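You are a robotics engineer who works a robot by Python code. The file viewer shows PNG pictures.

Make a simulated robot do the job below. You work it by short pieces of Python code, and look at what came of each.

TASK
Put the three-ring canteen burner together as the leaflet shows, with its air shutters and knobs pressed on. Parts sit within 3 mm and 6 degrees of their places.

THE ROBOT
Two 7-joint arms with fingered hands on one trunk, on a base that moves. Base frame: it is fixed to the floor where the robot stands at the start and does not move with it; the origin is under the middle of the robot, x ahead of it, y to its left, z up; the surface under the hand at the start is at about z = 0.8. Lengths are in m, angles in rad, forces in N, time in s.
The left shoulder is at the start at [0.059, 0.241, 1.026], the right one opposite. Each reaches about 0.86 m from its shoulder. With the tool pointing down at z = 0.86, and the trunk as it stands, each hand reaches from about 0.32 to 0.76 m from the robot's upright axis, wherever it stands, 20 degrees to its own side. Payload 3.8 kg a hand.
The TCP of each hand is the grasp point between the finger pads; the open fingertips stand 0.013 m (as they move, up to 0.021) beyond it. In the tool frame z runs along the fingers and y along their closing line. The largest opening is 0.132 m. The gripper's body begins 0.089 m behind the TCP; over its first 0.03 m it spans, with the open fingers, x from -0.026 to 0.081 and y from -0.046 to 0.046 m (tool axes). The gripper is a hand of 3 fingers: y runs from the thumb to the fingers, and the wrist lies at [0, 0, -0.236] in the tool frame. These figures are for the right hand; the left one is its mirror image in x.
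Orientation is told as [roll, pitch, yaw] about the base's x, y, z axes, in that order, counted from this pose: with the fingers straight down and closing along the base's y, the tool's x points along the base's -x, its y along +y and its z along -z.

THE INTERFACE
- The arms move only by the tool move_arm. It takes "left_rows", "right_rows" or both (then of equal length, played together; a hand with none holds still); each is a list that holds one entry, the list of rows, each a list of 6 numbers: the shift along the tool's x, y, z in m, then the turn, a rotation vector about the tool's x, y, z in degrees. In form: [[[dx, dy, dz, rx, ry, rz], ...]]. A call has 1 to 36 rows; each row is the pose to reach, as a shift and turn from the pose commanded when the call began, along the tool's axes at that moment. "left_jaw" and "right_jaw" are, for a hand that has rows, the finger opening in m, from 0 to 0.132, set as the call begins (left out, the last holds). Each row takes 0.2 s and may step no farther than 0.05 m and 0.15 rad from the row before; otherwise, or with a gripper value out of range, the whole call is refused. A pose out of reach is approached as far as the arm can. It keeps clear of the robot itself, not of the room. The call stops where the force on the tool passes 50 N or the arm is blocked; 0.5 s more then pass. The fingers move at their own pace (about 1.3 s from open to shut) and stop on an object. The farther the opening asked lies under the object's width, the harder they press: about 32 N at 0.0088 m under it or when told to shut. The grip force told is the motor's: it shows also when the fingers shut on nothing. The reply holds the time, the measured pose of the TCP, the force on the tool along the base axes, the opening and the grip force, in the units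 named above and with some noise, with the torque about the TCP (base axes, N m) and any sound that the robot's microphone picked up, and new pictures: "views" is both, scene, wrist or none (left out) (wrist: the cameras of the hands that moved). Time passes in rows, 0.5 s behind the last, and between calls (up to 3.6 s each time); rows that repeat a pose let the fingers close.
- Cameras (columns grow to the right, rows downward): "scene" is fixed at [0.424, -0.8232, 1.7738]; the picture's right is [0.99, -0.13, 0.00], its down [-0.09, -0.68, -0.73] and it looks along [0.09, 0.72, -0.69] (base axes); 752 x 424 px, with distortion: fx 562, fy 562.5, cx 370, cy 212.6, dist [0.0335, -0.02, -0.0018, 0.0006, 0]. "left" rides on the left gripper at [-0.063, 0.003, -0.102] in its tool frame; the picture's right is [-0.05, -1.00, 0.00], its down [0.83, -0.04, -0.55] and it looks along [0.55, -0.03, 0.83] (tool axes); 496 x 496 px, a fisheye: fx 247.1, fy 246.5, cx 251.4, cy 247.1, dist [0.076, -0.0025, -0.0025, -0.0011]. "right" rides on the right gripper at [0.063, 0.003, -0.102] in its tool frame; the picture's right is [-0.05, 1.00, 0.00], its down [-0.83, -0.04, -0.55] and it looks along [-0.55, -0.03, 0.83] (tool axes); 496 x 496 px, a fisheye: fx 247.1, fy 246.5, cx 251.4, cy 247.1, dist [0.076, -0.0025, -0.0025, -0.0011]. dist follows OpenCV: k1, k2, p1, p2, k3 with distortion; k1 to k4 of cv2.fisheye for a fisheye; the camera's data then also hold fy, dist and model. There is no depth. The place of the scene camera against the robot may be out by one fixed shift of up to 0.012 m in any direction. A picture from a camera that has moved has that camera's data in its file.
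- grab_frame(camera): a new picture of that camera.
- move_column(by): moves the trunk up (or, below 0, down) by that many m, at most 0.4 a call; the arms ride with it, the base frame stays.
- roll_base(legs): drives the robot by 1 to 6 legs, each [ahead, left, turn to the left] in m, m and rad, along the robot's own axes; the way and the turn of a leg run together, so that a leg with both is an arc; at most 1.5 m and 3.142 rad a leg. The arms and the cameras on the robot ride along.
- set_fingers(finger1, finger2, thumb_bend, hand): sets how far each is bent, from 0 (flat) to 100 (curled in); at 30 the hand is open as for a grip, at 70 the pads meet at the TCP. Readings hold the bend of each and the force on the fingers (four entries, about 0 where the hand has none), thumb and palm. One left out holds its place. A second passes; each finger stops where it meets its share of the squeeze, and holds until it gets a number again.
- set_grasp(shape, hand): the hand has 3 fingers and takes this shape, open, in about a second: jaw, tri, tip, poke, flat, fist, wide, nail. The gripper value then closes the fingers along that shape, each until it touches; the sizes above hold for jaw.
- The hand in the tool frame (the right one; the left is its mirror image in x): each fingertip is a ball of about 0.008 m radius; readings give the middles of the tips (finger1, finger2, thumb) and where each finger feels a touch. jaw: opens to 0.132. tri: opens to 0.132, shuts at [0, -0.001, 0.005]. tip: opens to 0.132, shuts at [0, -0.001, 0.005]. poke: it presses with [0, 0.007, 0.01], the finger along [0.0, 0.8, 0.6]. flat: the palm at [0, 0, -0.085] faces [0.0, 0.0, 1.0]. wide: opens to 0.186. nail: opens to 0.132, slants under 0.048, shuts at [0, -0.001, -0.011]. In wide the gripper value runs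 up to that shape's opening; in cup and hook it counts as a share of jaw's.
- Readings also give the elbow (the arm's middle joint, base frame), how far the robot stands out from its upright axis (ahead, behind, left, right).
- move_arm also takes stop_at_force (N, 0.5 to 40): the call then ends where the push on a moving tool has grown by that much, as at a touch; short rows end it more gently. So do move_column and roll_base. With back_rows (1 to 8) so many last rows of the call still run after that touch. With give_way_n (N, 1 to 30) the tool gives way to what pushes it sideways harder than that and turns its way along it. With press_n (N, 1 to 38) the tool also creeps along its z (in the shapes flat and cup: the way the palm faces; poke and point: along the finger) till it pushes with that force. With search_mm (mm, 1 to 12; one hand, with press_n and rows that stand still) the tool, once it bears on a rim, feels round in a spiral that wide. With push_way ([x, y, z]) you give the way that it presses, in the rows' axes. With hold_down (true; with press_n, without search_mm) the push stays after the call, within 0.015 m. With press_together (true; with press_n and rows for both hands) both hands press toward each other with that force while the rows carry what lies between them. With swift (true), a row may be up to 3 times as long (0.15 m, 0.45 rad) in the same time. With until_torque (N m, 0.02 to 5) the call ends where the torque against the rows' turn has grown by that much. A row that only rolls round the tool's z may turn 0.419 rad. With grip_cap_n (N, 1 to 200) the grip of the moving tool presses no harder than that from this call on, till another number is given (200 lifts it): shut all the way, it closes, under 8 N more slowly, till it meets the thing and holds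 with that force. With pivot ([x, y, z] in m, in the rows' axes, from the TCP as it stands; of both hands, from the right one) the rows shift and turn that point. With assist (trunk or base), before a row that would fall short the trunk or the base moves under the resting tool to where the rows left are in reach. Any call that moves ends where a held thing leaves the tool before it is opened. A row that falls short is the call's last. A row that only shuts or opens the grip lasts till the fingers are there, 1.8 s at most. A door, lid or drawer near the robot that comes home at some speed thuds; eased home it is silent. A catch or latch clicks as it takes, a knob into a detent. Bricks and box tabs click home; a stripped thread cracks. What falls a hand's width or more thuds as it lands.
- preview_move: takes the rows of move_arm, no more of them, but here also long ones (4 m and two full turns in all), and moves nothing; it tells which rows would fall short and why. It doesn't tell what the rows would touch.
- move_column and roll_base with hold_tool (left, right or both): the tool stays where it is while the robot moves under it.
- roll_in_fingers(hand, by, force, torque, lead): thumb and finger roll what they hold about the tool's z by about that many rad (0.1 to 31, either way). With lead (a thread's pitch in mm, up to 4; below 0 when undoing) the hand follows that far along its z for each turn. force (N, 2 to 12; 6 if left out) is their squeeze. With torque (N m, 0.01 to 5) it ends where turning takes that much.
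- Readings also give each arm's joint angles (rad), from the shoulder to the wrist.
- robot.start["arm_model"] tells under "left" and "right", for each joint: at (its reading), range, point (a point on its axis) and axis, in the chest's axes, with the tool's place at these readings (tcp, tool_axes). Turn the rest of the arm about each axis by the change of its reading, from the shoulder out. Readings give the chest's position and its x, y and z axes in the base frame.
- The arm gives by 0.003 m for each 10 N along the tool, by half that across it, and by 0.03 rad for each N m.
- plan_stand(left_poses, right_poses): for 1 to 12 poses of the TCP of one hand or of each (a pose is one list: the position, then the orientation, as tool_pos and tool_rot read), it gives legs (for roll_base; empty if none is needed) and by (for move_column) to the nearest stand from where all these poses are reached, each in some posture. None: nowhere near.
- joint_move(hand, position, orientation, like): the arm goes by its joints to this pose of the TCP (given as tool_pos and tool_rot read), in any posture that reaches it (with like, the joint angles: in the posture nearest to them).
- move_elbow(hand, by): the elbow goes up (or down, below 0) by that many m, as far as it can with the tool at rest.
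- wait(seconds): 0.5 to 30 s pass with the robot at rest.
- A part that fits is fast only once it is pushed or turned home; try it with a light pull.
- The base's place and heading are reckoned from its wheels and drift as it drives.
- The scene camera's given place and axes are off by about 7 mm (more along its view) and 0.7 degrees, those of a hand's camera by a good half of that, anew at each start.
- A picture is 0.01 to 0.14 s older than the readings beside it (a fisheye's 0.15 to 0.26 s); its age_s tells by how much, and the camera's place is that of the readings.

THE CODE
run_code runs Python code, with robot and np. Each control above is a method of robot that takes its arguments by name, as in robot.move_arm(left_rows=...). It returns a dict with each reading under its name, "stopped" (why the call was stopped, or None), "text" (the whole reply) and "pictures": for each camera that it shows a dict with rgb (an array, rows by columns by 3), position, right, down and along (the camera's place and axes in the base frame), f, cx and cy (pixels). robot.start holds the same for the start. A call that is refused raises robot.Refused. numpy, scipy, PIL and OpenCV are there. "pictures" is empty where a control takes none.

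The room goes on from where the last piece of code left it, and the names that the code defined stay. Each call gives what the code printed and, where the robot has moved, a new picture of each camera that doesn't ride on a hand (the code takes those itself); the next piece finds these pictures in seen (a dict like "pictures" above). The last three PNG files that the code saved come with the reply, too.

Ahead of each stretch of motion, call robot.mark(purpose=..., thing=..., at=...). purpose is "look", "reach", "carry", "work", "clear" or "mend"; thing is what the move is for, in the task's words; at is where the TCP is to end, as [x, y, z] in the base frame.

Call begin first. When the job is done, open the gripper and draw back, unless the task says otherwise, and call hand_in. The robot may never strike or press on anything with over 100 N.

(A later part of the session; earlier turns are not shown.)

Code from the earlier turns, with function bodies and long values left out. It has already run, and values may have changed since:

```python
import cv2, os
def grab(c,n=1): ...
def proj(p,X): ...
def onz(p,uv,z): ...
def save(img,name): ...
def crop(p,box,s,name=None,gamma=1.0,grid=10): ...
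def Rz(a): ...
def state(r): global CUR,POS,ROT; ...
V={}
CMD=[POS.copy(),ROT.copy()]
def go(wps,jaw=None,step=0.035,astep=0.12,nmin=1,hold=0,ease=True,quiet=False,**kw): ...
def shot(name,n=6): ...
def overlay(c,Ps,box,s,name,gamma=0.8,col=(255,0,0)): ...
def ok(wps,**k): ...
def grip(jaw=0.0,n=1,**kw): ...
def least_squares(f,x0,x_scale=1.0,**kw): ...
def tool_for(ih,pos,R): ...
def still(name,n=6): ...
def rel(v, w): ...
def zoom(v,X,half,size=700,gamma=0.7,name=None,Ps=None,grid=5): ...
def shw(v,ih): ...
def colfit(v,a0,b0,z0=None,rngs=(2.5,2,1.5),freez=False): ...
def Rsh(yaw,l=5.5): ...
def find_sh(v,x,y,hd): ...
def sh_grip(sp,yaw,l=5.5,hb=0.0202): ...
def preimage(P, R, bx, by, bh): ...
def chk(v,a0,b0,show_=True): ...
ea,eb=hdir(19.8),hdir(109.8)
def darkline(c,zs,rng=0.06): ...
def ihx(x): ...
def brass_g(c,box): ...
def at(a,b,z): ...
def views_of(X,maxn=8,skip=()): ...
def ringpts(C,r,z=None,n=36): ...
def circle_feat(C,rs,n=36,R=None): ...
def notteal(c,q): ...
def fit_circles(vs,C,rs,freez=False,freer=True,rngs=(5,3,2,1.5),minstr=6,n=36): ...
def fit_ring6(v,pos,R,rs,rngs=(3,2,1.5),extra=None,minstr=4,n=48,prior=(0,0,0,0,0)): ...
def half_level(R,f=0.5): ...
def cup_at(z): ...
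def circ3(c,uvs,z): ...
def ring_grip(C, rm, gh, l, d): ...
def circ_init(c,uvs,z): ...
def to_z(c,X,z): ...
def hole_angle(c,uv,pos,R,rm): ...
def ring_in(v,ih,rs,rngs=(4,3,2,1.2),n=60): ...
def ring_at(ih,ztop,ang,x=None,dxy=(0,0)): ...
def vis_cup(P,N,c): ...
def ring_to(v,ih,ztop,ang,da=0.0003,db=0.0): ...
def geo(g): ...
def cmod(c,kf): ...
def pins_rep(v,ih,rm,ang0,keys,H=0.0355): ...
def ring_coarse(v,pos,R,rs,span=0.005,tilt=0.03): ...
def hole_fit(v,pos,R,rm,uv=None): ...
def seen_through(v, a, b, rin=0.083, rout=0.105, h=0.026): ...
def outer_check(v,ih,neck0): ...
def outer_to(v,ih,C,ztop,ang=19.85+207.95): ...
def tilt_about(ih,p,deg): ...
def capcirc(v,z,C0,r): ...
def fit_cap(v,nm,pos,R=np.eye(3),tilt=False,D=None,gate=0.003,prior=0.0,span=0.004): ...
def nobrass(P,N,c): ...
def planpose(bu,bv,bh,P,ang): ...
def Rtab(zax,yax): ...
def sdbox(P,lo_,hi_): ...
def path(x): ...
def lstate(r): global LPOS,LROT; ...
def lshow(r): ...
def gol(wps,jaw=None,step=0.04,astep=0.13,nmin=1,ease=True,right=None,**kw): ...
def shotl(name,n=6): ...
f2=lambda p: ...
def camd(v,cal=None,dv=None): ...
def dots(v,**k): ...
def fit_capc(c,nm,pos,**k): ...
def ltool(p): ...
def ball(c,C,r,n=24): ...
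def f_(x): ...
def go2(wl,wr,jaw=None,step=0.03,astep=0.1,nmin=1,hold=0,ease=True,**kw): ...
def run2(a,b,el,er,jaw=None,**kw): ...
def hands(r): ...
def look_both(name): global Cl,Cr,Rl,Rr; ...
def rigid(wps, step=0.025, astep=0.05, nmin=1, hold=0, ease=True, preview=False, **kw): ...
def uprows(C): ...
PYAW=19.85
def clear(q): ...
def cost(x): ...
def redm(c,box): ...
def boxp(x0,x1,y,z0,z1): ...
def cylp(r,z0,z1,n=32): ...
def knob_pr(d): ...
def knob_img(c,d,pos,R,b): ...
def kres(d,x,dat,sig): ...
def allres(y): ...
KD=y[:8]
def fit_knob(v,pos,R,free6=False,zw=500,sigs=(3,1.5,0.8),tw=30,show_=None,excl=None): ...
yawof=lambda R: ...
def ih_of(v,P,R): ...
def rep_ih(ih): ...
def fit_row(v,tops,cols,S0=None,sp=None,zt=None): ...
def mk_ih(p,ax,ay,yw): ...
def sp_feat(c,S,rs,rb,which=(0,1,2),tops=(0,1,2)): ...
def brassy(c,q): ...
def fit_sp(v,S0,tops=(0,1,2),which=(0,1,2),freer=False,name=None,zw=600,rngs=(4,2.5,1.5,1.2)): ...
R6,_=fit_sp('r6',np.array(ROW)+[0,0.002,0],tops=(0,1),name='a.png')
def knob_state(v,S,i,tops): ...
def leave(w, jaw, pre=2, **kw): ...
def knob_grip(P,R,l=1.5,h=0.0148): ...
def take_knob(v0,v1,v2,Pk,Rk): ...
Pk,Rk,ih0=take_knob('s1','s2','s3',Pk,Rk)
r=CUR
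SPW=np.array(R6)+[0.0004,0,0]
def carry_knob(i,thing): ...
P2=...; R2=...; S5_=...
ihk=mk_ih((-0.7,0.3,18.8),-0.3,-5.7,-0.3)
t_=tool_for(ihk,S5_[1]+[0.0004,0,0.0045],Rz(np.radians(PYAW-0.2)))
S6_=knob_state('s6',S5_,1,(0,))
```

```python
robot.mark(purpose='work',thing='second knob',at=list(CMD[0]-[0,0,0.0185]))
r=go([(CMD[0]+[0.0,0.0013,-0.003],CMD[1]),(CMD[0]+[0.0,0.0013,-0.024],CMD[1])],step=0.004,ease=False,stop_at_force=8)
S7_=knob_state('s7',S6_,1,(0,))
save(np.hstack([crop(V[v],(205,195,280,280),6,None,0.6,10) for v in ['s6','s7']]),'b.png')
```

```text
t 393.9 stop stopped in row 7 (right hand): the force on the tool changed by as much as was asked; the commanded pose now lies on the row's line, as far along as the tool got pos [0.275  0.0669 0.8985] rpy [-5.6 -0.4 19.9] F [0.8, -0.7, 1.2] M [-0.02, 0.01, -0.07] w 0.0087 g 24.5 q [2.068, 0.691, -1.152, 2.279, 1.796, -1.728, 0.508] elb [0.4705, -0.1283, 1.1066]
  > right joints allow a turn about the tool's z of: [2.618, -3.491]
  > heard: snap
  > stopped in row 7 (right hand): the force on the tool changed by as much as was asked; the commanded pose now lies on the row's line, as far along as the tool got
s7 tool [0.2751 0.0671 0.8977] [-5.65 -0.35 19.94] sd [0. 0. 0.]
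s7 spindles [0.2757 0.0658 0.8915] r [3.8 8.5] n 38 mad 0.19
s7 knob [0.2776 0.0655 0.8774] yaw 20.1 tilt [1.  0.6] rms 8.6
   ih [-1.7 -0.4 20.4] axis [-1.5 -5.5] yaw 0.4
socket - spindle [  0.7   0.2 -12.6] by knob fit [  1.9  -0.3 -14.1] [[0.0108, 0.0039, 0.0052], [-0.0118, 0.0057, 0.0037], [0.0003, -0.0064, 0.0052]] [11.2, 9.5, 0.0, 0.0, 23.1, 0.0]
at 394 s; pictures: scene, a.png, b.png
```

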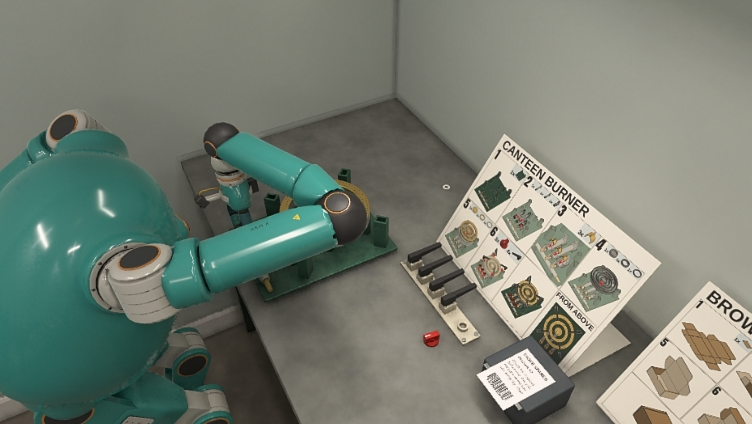

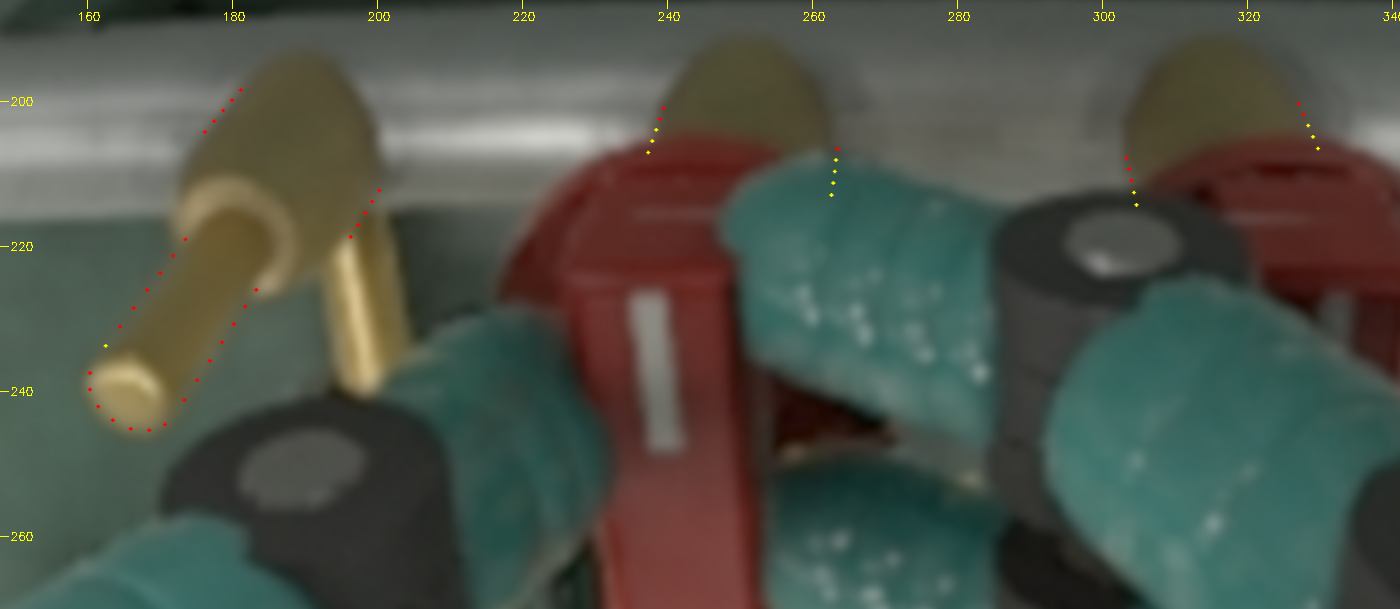

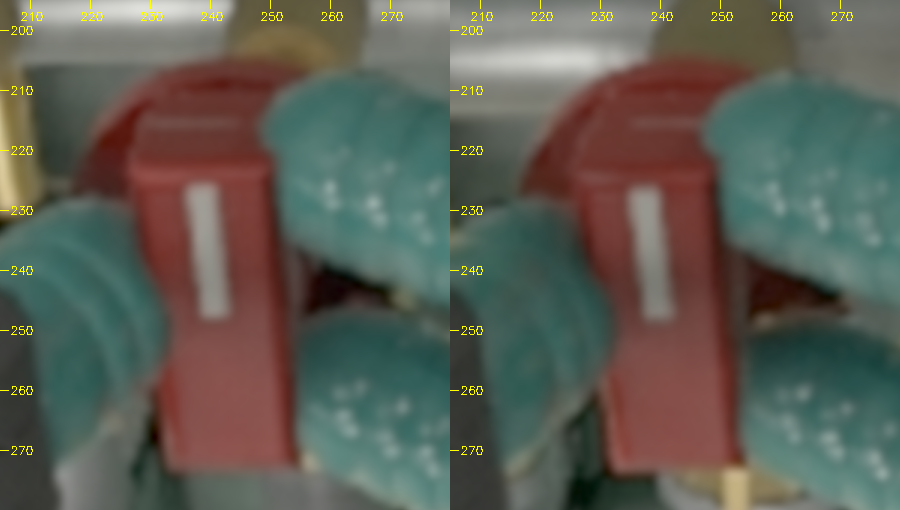

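```python
K3,R3=fit_knob('s1',np.array([0.635,-0.196,0.8005]),Rz(np.radians(12.5)),zw=1500)
g=knob_grip(K3,R3,l=3)
p0=CMD[0]+[0,0,0.0005]
w=[(p0,CMD[1]),(p0+[0,0,0.012],CMD[1]),(p0+[0.004,-0.002,0.035],Rsh(20,-3)),(np.array([0.42,-0.03,0.945]),Rsh(16,1)),(np.array([0.585,-0.165,0.915]),g[1]),(g[0]+[-0.003,0,0.055],g[1]),(g[0]+[0,0,0.028],g[1])]
robot.mark(purpose='reach',thing='third knob',at=list(g[0]))
if leave(w,0.023):
    p=still('t1'); Pk,Rk=fit_knob('t1',K3,R3,zw=1000,show_='a.png')
    save(cv2.resize(p['rgb'],None,fx=2,fy=2,interpolation=cv2.INTER_CUBIC).clip(0,255).astype(np.uint8),'b.png')
```

```text
s1 knob [ 0.6358 -0.1963  0.8001] yaw 12.0 tilt [0. 0.] rms 2.4
t 399.0 stop None pos [ 0.6364 -0.1926  0.8458] rpy [ 3.2  0.1 11.5] F [0.7, 0.4, -0.8] M [0.03, 0.0, 0.0] w 0.0231 g 0.0 q [1.473, 1.475, -0.892, 1.543, 1.648, -1.573, -0.967] elb [0.4133, -0.4018, 1.0721]
  > right joints allow a turn about the tool's z of: [3.84, -1.92]
F [-0.4, 0.2, -0.3] M [0.0, -0.02, 0.01] w 0.0231 g 0.1
t1 tool [ 0.6349 -0.1922  0.8468] [ 3.14  0.07 11.37] sd [0. 0. 0.]
t1 knob [ 0.6342 -0.1945  0.8005] yaw 11.8 tilt [0. 0.] rms 2.5
at 399 s; pictures: scene, a.png, b.png
```

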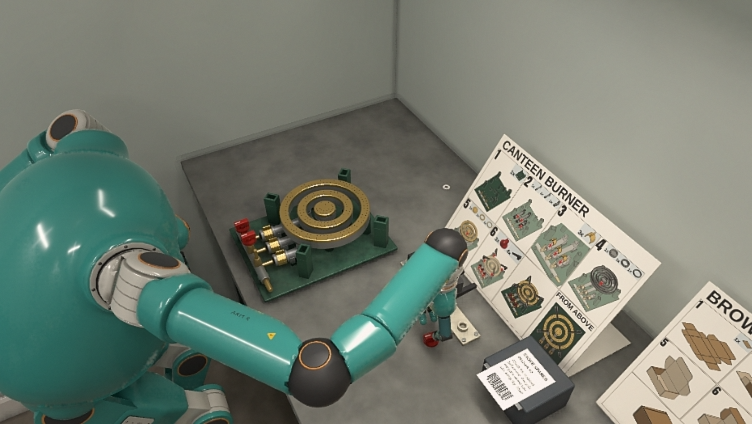

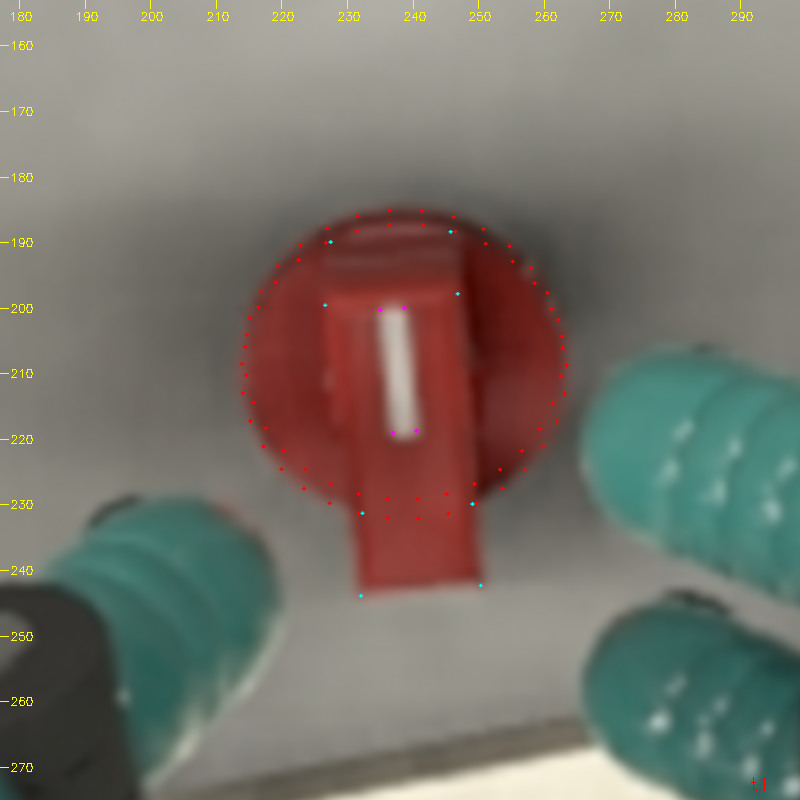

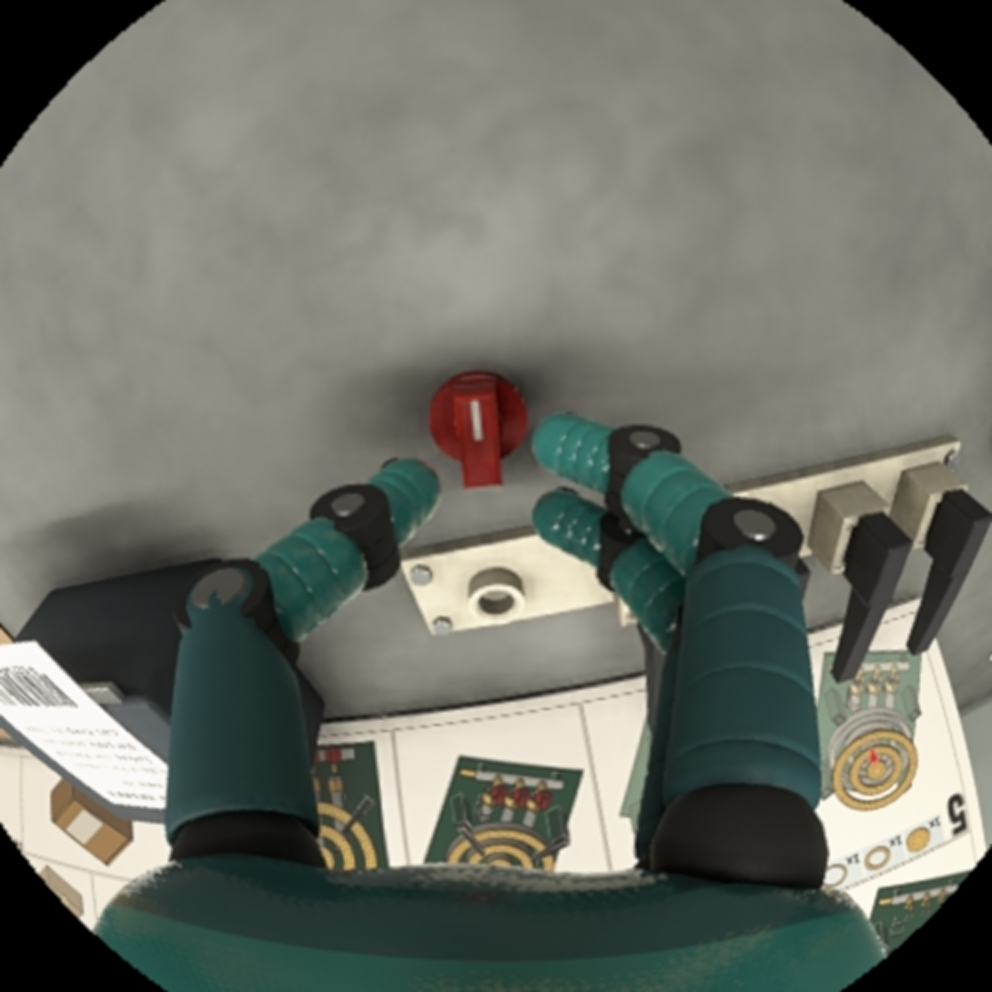

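```python
save(crop(V['t1'],(225,375,295,420),16,None,0.75,10)[::-1,::-1].copy(),'c.png')
def knob_grip(P,R,l=3,h=0.0153):
    Rt=Rsh(yawof(R)-0.7,l); return P+[0,0,h]-Rt@[0,-0.0013,0.0045],Rt
g=knob_grip(Pk,Rk)
r=go([rel('t1',(g[0]+[0,0,0.014],g[1])),rel('t1',g)],step=0.01,nmin=4,hold=2)
p=shot('t2'); Pk,Rk=fit_knob('t2',Pk,Rk); ih0=ih_of('t2',Pk,Rk); rep_ih(ih0); e=ih0[0]*1000
if abs(e[0])<1.6 and abs(e[1]+2)<2.5 and 19.2<e[2]<21.8:
    r=grip(0,n=5,grip_cap_n=25); print(r['right_touch'])
    p=shot('t3'); P2,R2=fit_knob('t3',Pk,Rk,free6=True,tw=100,show_='a.png'); rep_ih(ih_of('t3',P2,R2))
    save(np.hstack([crop(V[v],(205,195,280,280),6,None,0.6,10) for v in ['t2','t3','r4']]),'b.png')
```

```text
t 400.7 stop None pos [ 0.6367 -0.1952  0.8199] rpy [ 3.2 -0.1 11.5] F [-0.5, -0.8, 0.0] M [0.01, -0.01, 0.04] w 0.0231 g 0.1 q [1.511, 1.501, -1.016, 1.56, 1.672, -1.478, -0.97] elb [0.4129, -0.4022, 1.0734]
  > right joints allow a turn about the tool's z of: [3.84, -1.92]
  err mm [ 2.   1.4 -1.1] deg [0.28 0.07 0.54]
t2 tool [ 0.635  -0.1942  0.8184] [ 3.12  0.06 11.45] sd [0. 0. 0.]
t2 knob [ 0.6363 -0.1945  0.7985] yaw 11.7 tilt [0. 0.] rms 5.5
   ih [-1.2 -1.6 19.9] axis [0.1 3.1] yaw 0.2
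t 402.3 stop None pos [ 0.6342 -0.1953  0.8195] rpy [ 2.9  0.  11.6] F [-0.1, -0.1, 2.3] M [-0.04, 0.03, -0.01] w 0.0092 g 25.5 q [1.513, 1.501, -1.014, 1.56, 1.67, -1.48, -0.969] elb [0.4129, -0.4022, 1.0734]
  > right joints allow a turn about the tool's z of: [3.84, -1.92]
  tips [[0.0127, 0.011, 0.0055], [-0.0119, 0.0111, 0.0051], [0.0004, -0.0113, 0.0033]] [11.0, 12.1, 0.1, 0.0, 24.9, 0.0]
[[0.0113, 0.0063, 0.0052], [-0.0115, 0.0064, 0.0052], [0.0003, -0.0067, 0.005]]
t3 tool [ 0.6344 -0.1948  0.8203] [ 2.94  0.12 11.43] sd [0. 0. 0.]
t3 knob [ 0.6358 -0.1942  0.7998] yaw 10.3 tilt [ 3.8 -4.2] rms 5.1
   ih [-1.6 -0.8 20.4] axis [-2.8 -1.9] yaw -1.3
at 402 s; pictures: scene, c.png, a.png, b.png
```

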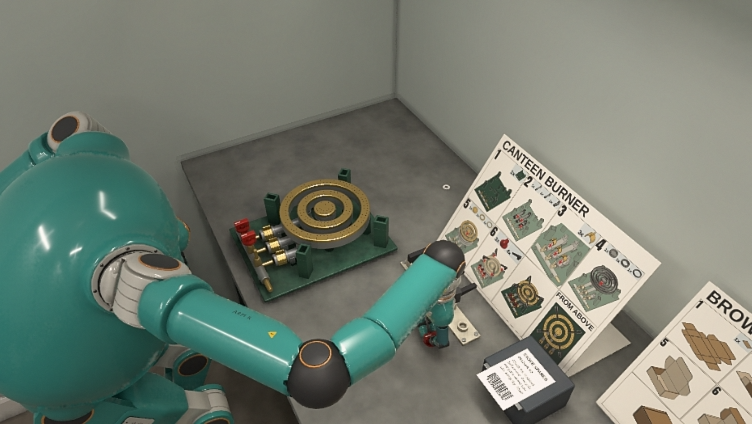

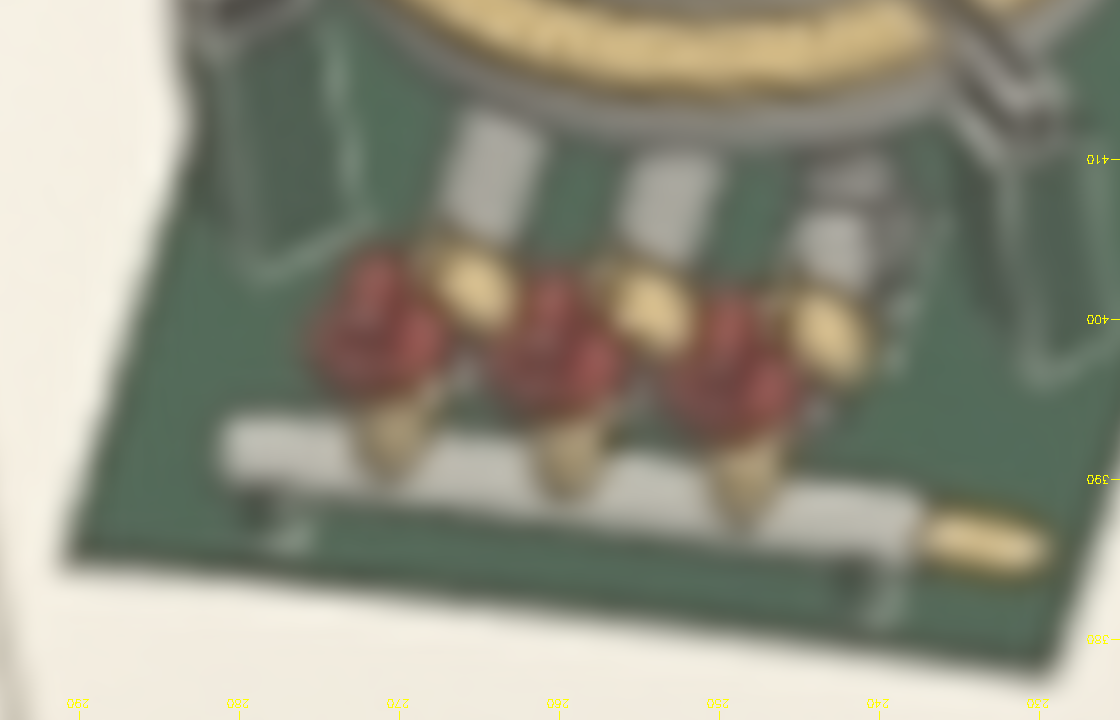

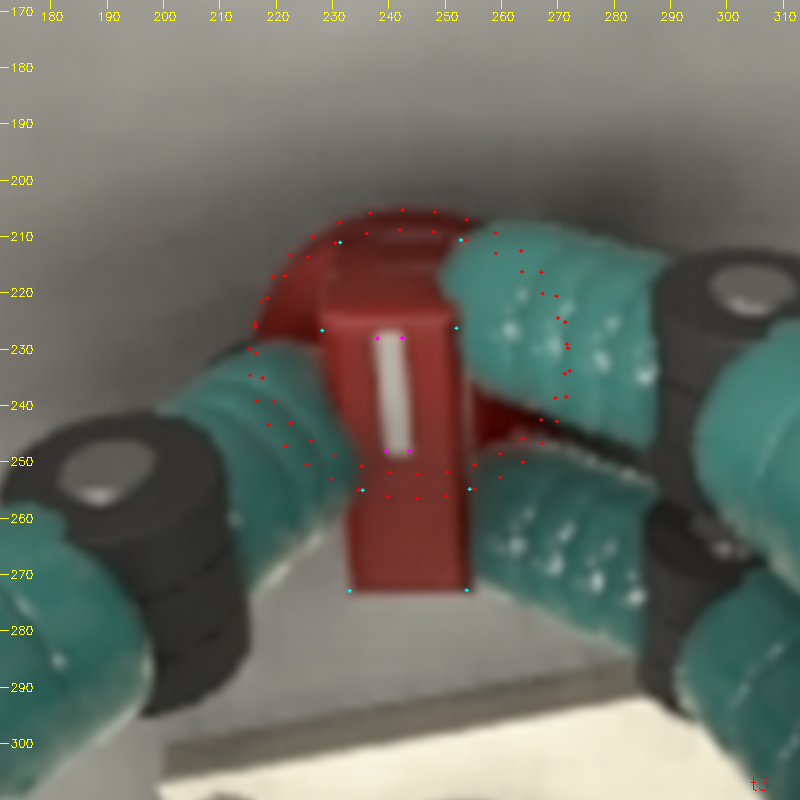

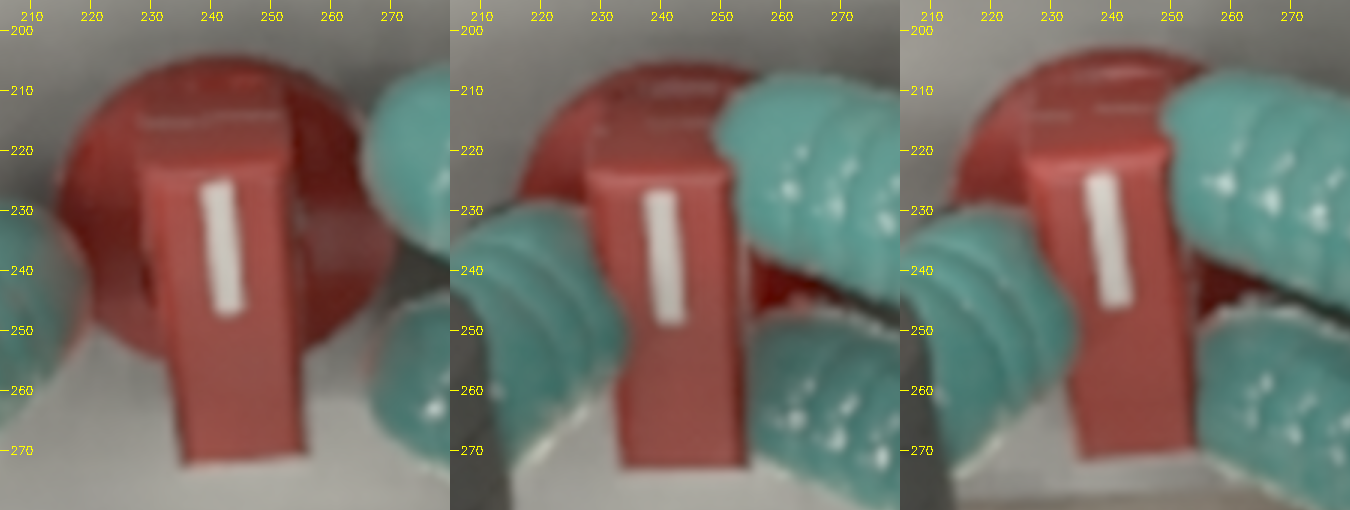

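```python
ihk=mk_ih((-1.5,-0.8,19.9),-0.8,-2.0,-1.0)
SPW=np.array(S7_)+[0.0004,-0.0005,0]
ph,Rh=tool_for(ihk,SPW[0]+0.017*ea+[0,0,0.014],Rz(np.radians(PYAW-0.2)))
a=CMD[0].copy(); d=ph-a; d[2]=0
w=[(a+[-0.002,0,0.045],CMD[1]),(np.r_[(a+0.2*d)[:2],0.915],Rh),(np.r_[(a+0.6*d)[:2],0.942],Rh),(np.r_[(a+0.9*d)[:2],ph[2]+0.012],Rh),(ph,Rh)]
if ok(w):
    robot.mark(purpose='carry',thing='third knob',at=list(ph-0.017*ea-[0,0,0.027])); go(w)
    p=still('t4'); print(CUR['right_touch'])
    T4=knob_state('t4',SPW,0,(0,))
    save(np.hstack([crop(V[v],(205,195,280,280),6,None,0.6,10) for v in ['t3','t4']]),'b.png'); crop(p,(170,130,400,280),5,'c.png',0.7,20)
```

```text
t 405.8 stop None pos [0.3049 0.0308 0.9232] rpy [-1.9 -1.  20.7] F [-0.5, 0.5, 0.5] M [0.02, 0.0, 0.0] w 0.0087 g 25.0 q [2.011, 0.887, -0.988, 2.363, 1.866, -1.77, 0.391] elb [0.4784, -0.1981, 1.1027]
  > right joints allow a turn about the tool's z of: [2.793, -3.316]
  err mm [ 0.3  0.5 -2.1] deg [ 0.16 -0.12  0.09]
F [0.0, 0.5, -0.4] M [0.02, 0.0, 0.02] w 0.0087 g 25.4
t4 tool [0.3034 0.0308 0.9249] [-1.75 -0.78 20.79] sd [0. 0. 0.]
[[0.0115, 0.0062, 0.0048], [-0.0122, 0.0061, 0.0044], [-0.0005, -0.007, 0.0037]]
t4 tool [0.3034 0.0308 0.9249] [-1.75 -0.78 20.79] sd [0. 0. 0.]
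t4 spindles [0.2744 0.0656 0.8915] r [3.8 8.5] n 28 mad 0.26
t4 knob [0.3052 0.0307 0.9058] yaw 21.0 tilt [ 0.8 -1.5] rms 22.6
   ih [-1.4 -0.2 19.2] axis [-1.  -3.4] yaw 0.2
socket - spindle [16.4  6.  13.6] by knob fit [16.1  6.6 14.3] [[0.0115, 0.0062, 0.0048], [-0.0122, 0.0061, 0.0044], [-0.0005, -0.007, 0.0037]] [11.1, 11.4, 0.0, 0.0, 24.1, 0.0]
at 406 s; pictures: scene, a.png, b.png, c.png
```

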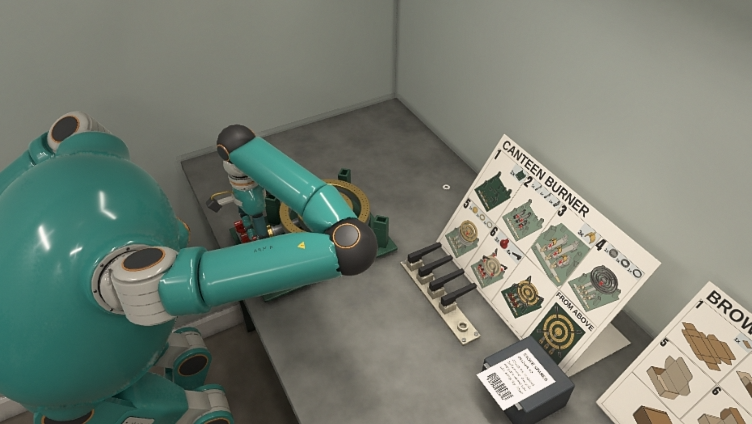

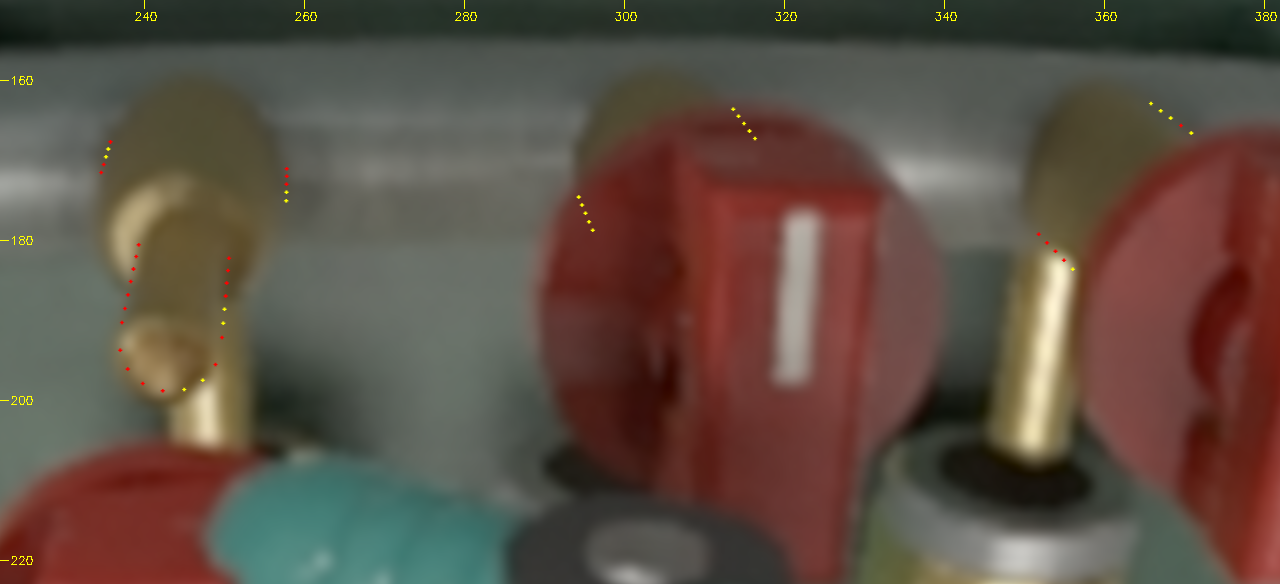

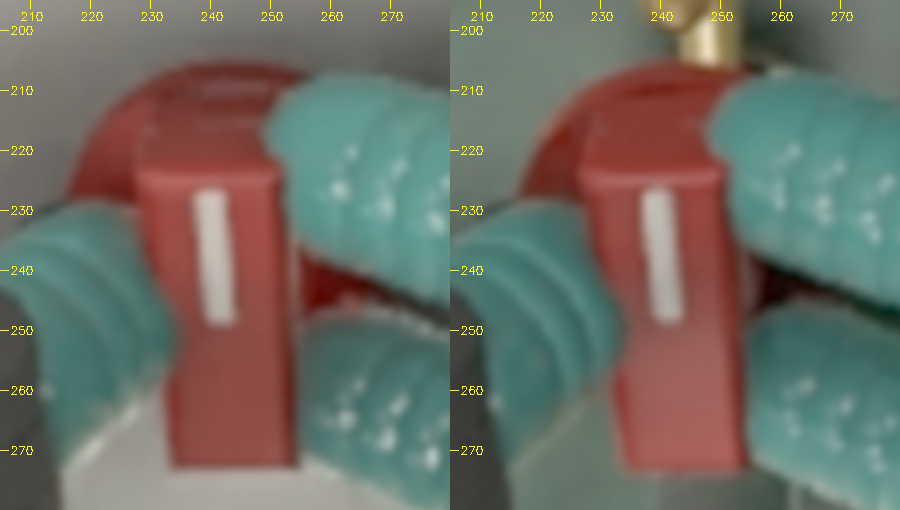

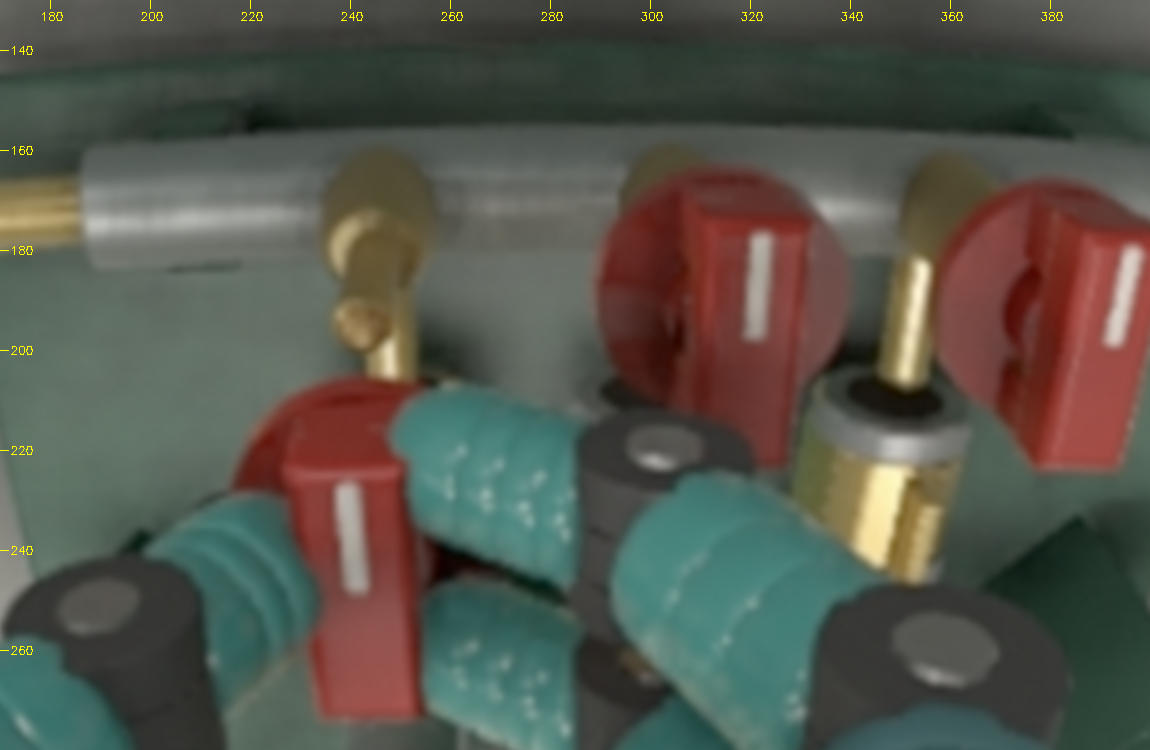

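```python
def mark_px(v,X,half=16):
    c=camd(v); u=proj(c,X); b=np.r_[u-[8,half],u+[9,half+1]].astype(int); I=c['rgb'][b[1]:b[3],b[0]:b[2]]
    g=I[...,1]/(I[...,0]+1); red=I[...,0]>I[...,1]*1.35; m=(g>0.7).astype(np.uint8); n,lab=cv2.connectedComponents(m)
    k=min(range(1,n),key=lambda j:np.min(np.hypot(*(np.argwhere(lab==j)[:,::-1]-(u-b[:2])).T)))
    reg=cv2.dilate((lab==k).astype(np.uint8),np.ones((3,3),np.uint8))>0; bg=np.median(I[...,1][red]); wt=np.clip(I[...,1]-bg,0,None)*reg
    ys,xs=np.mgrid[b[1]:b[3],b[0]:b[2]]; return np.array([(xs*wt).sum(),(ys*wt).sum()])/wt.sum(),int((lab==k).sum())
MK=[T4[i]-0.0081*ea+[0,0,0.0076] for i in (1,2)]
for j in range(2):
    u,n=mark_px('t4',MK[j]); X=onz(camd('t4'),u[None],MK[j][2]); print(u.round(1),n,((X-MK[j])*1000).round(1)); MK[j]=X
ihk=mk_ih((-1.4,-0.6,19.8),-0.8,-2.8,-0.6)
t_=tool_for(ihk,T4[0]+[0.0005,0,0.0045],Rz(np.radians(PYAW-0.2)))
go([rel('t4',(t_[0]+0.004*ea+[0,0,0.005],t_[1])),rel('t4',t_)],step=0.007,nmin=4,hold=2)
p=shot('t5'); c=camd('t5')
def row_by_marks(v):
    c=camd(v); us=[mark_px(v,X) for X in MK]; print(us)
    ks=[j for j in range(2) if 40<us[j][1]<130]
    s_=least_squares(lambda d:np.r_[np.concatenate([proj(c,MK[j]+d)-us[j][0] for j in ks]),d[2]*700],np.zeros(3),x_scale=0.001); print(s_.x.round(4),s_.fun.round(1)); return T4+s_.x
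T5=row_by_marks('t5'); print('socket - spindle',((p['tp']+p['tR']@ihk[0]-T5[0])*1000).round(1))
overlay(c,[sp_feat(c,T5,0.004,0.0085,tops=())[0],np.array(MK)+T5[0]-T4[0]],(200,160,420,280),6,'a.png',0.7);
```

```text
[321.7 186.8] 96 [1.2 0.9 0. ]
[394.6 189.1] 71 [0.9 2.1 0. ]
t 407.5 stop None pos [0.2892 0.024  0.9141] rpy [-2.9 -0.7 20.3] F [0.3, -0.6, 0.3] M [0.03, -0.01, -0.03] w 0.0087 g 25.8 q [2.018, 0.857, -1.009, 2.41, 1.868, -1.759, 0.475] elb [0.4768, -0.1855, 1.1031]
  > right joints allow a turn about the tool's z of: [2.618, -3.491]
  err mm [ 0.4 -0.5 -2. ] deg [0.14 0.13 0.23]
t5 tool [0.2872 0.0242 0.9153] [-2.99 -0.77 20.35] sd [0. 0. 0.]
[(array([322.98388416, 230.11091397]), 294), (array([397.05429061, 223.05442628]), 69)]
[ 0.0002 -0.001  -0.    ] [-0. -0. -0.]
socket - spindle [0.  0.1 4.2]
at 408 s; pictures: scene, a.png
```

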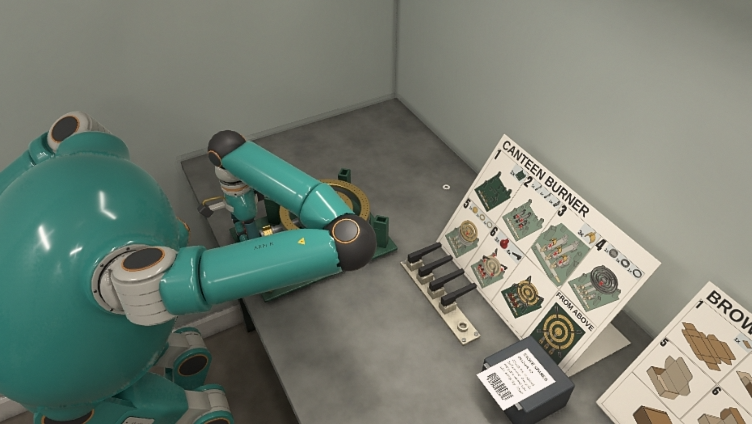

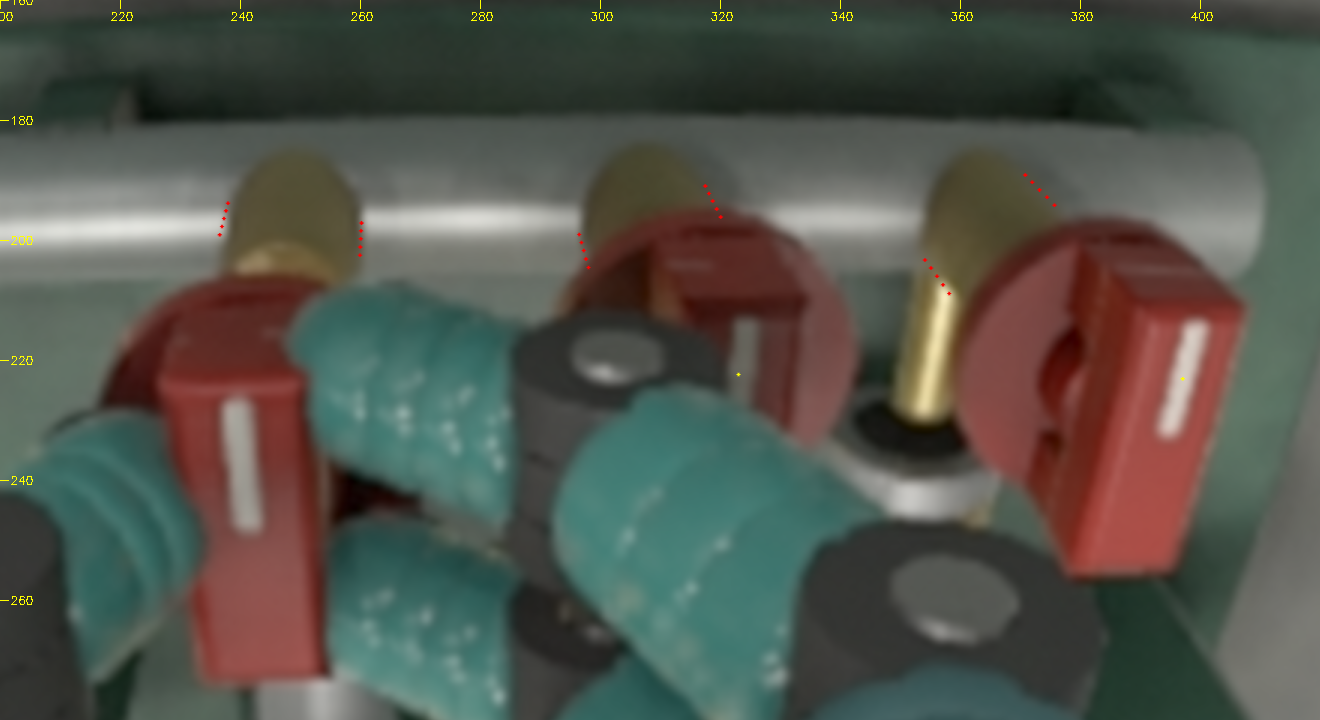

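```python
robot.mark(purpose='work',thing='third knob',at=list(CMD[0]-[0,0,0.017]))
r=go([(CMD[0]+[0.0003,0.0003,-0.003],CMD[1]),(CMD[0]+[0.0003,0.0003,-0.023],CMD[1])],step=0.004,ease=False,stop_at_force=8)
p=shot('t6'); T6=row_by_marks('t6'); print('socket - spindle',((p['tp']+p['tR']@ihk[0]-T6[0])*1000).round(1))
crop(p,(200,170,430,290),6,'a.png',0.7,20);
```

```text
t 409.4 stop stopped in row 6 (right hand): the force on the tool changed by as much as was asked; the commanded pose now lies on the row's line, as far along as the tool got pos [0.291  0.0252 0.899 ] rpy [-2.9 -0.7 20.3] F [0.1, 0.5, 0.9] M [-0.01, 0.0, -0.04] w 0.0088 g 24.4 q [2.035, 0.876, -1.084, 2.421, 1.829, -1.702, 0.461] elb [0.481, -0.189, 1.1064]
  > right joints allow a turn about the tool's z of: [2.618, -3.491]
  > heard: snap
  > stopped in row 6 (right hand): the force on the tool changed by as much as was asked; the commanded pose now lies on the row's line, as far along as the tool got
t6 tool [0.289  0.0253 0.8987] [-2.84 -0.65 20.25] sd [0. 0. 0.]
[(array([329.99156003, 241.59550941]), 366), (array([411.45962193, 236.81898264]), 83)]
[0.001  0.0006 0.    ] [-0. -0.  0.]
socket - spindle [  0.9  -0.4 -12.5]
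at 409 s; pictures: scene, a.png
```

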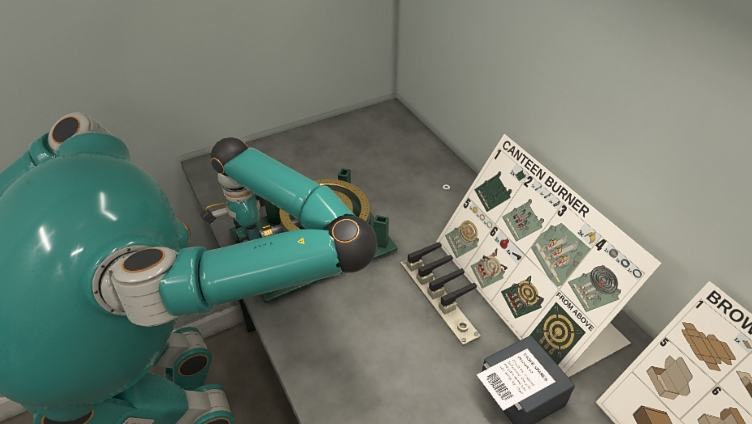

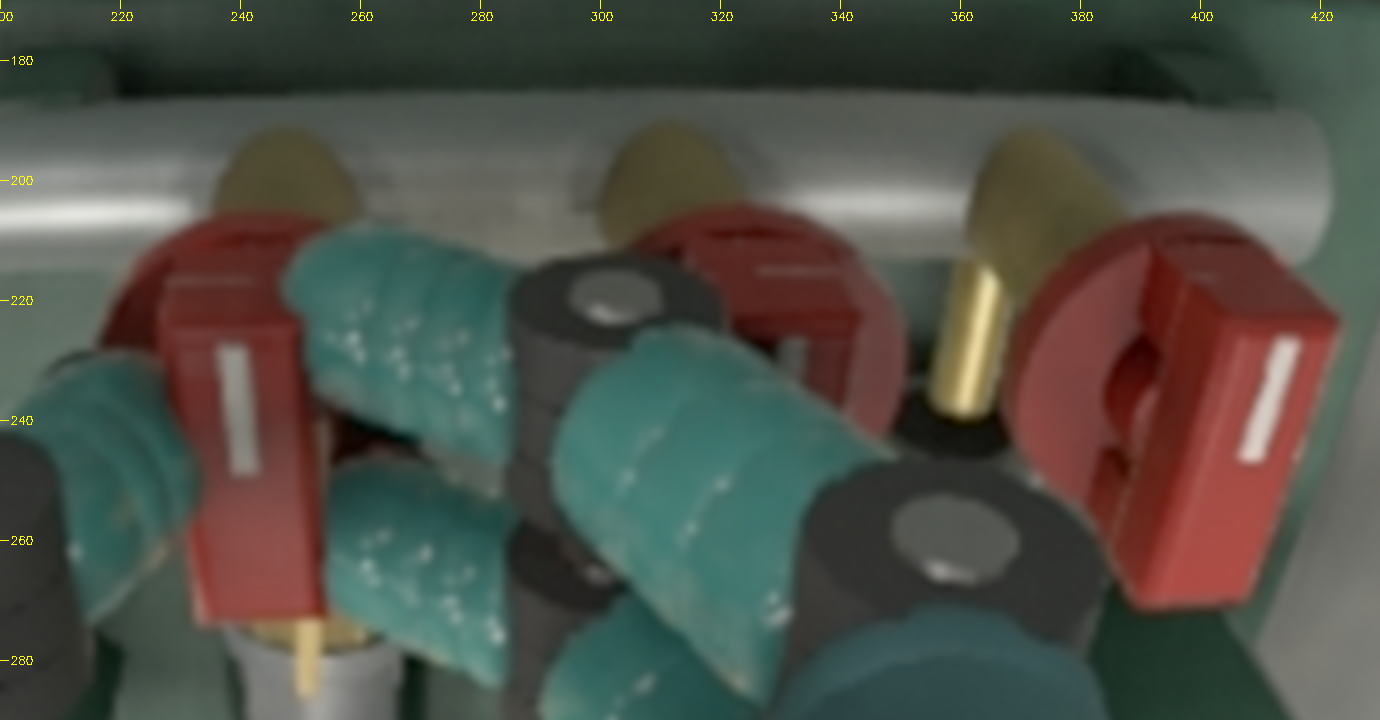

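```python
ims=[zoom('r1',(0.655,0.005,0.84),0.06,600,0.55),zoom('t1',(0.655,0.005,0.84),0.07,600,0.55),zoom('k2',(0.70,-0.115,0.84),0.06,600,0.55),zoom('s1',(0.67,-0.07,0.84),0.07,600,0.55),zoom('q9',(0.66,-0.03,0.84),0.08,600,0.55),zoom('o7',(0.64,-0.0,0.84),0.06,600,0.55)]
save(np.vstack([np.hstack(ims[:3]),np.hstack(ims[3:])]),'a.png')
S11=grab('scene',4); crop(S11,(398,232,486,318),12,'b.png',0.6,10);
```

```text
at 409 s; pictures: a.png, b.png
```

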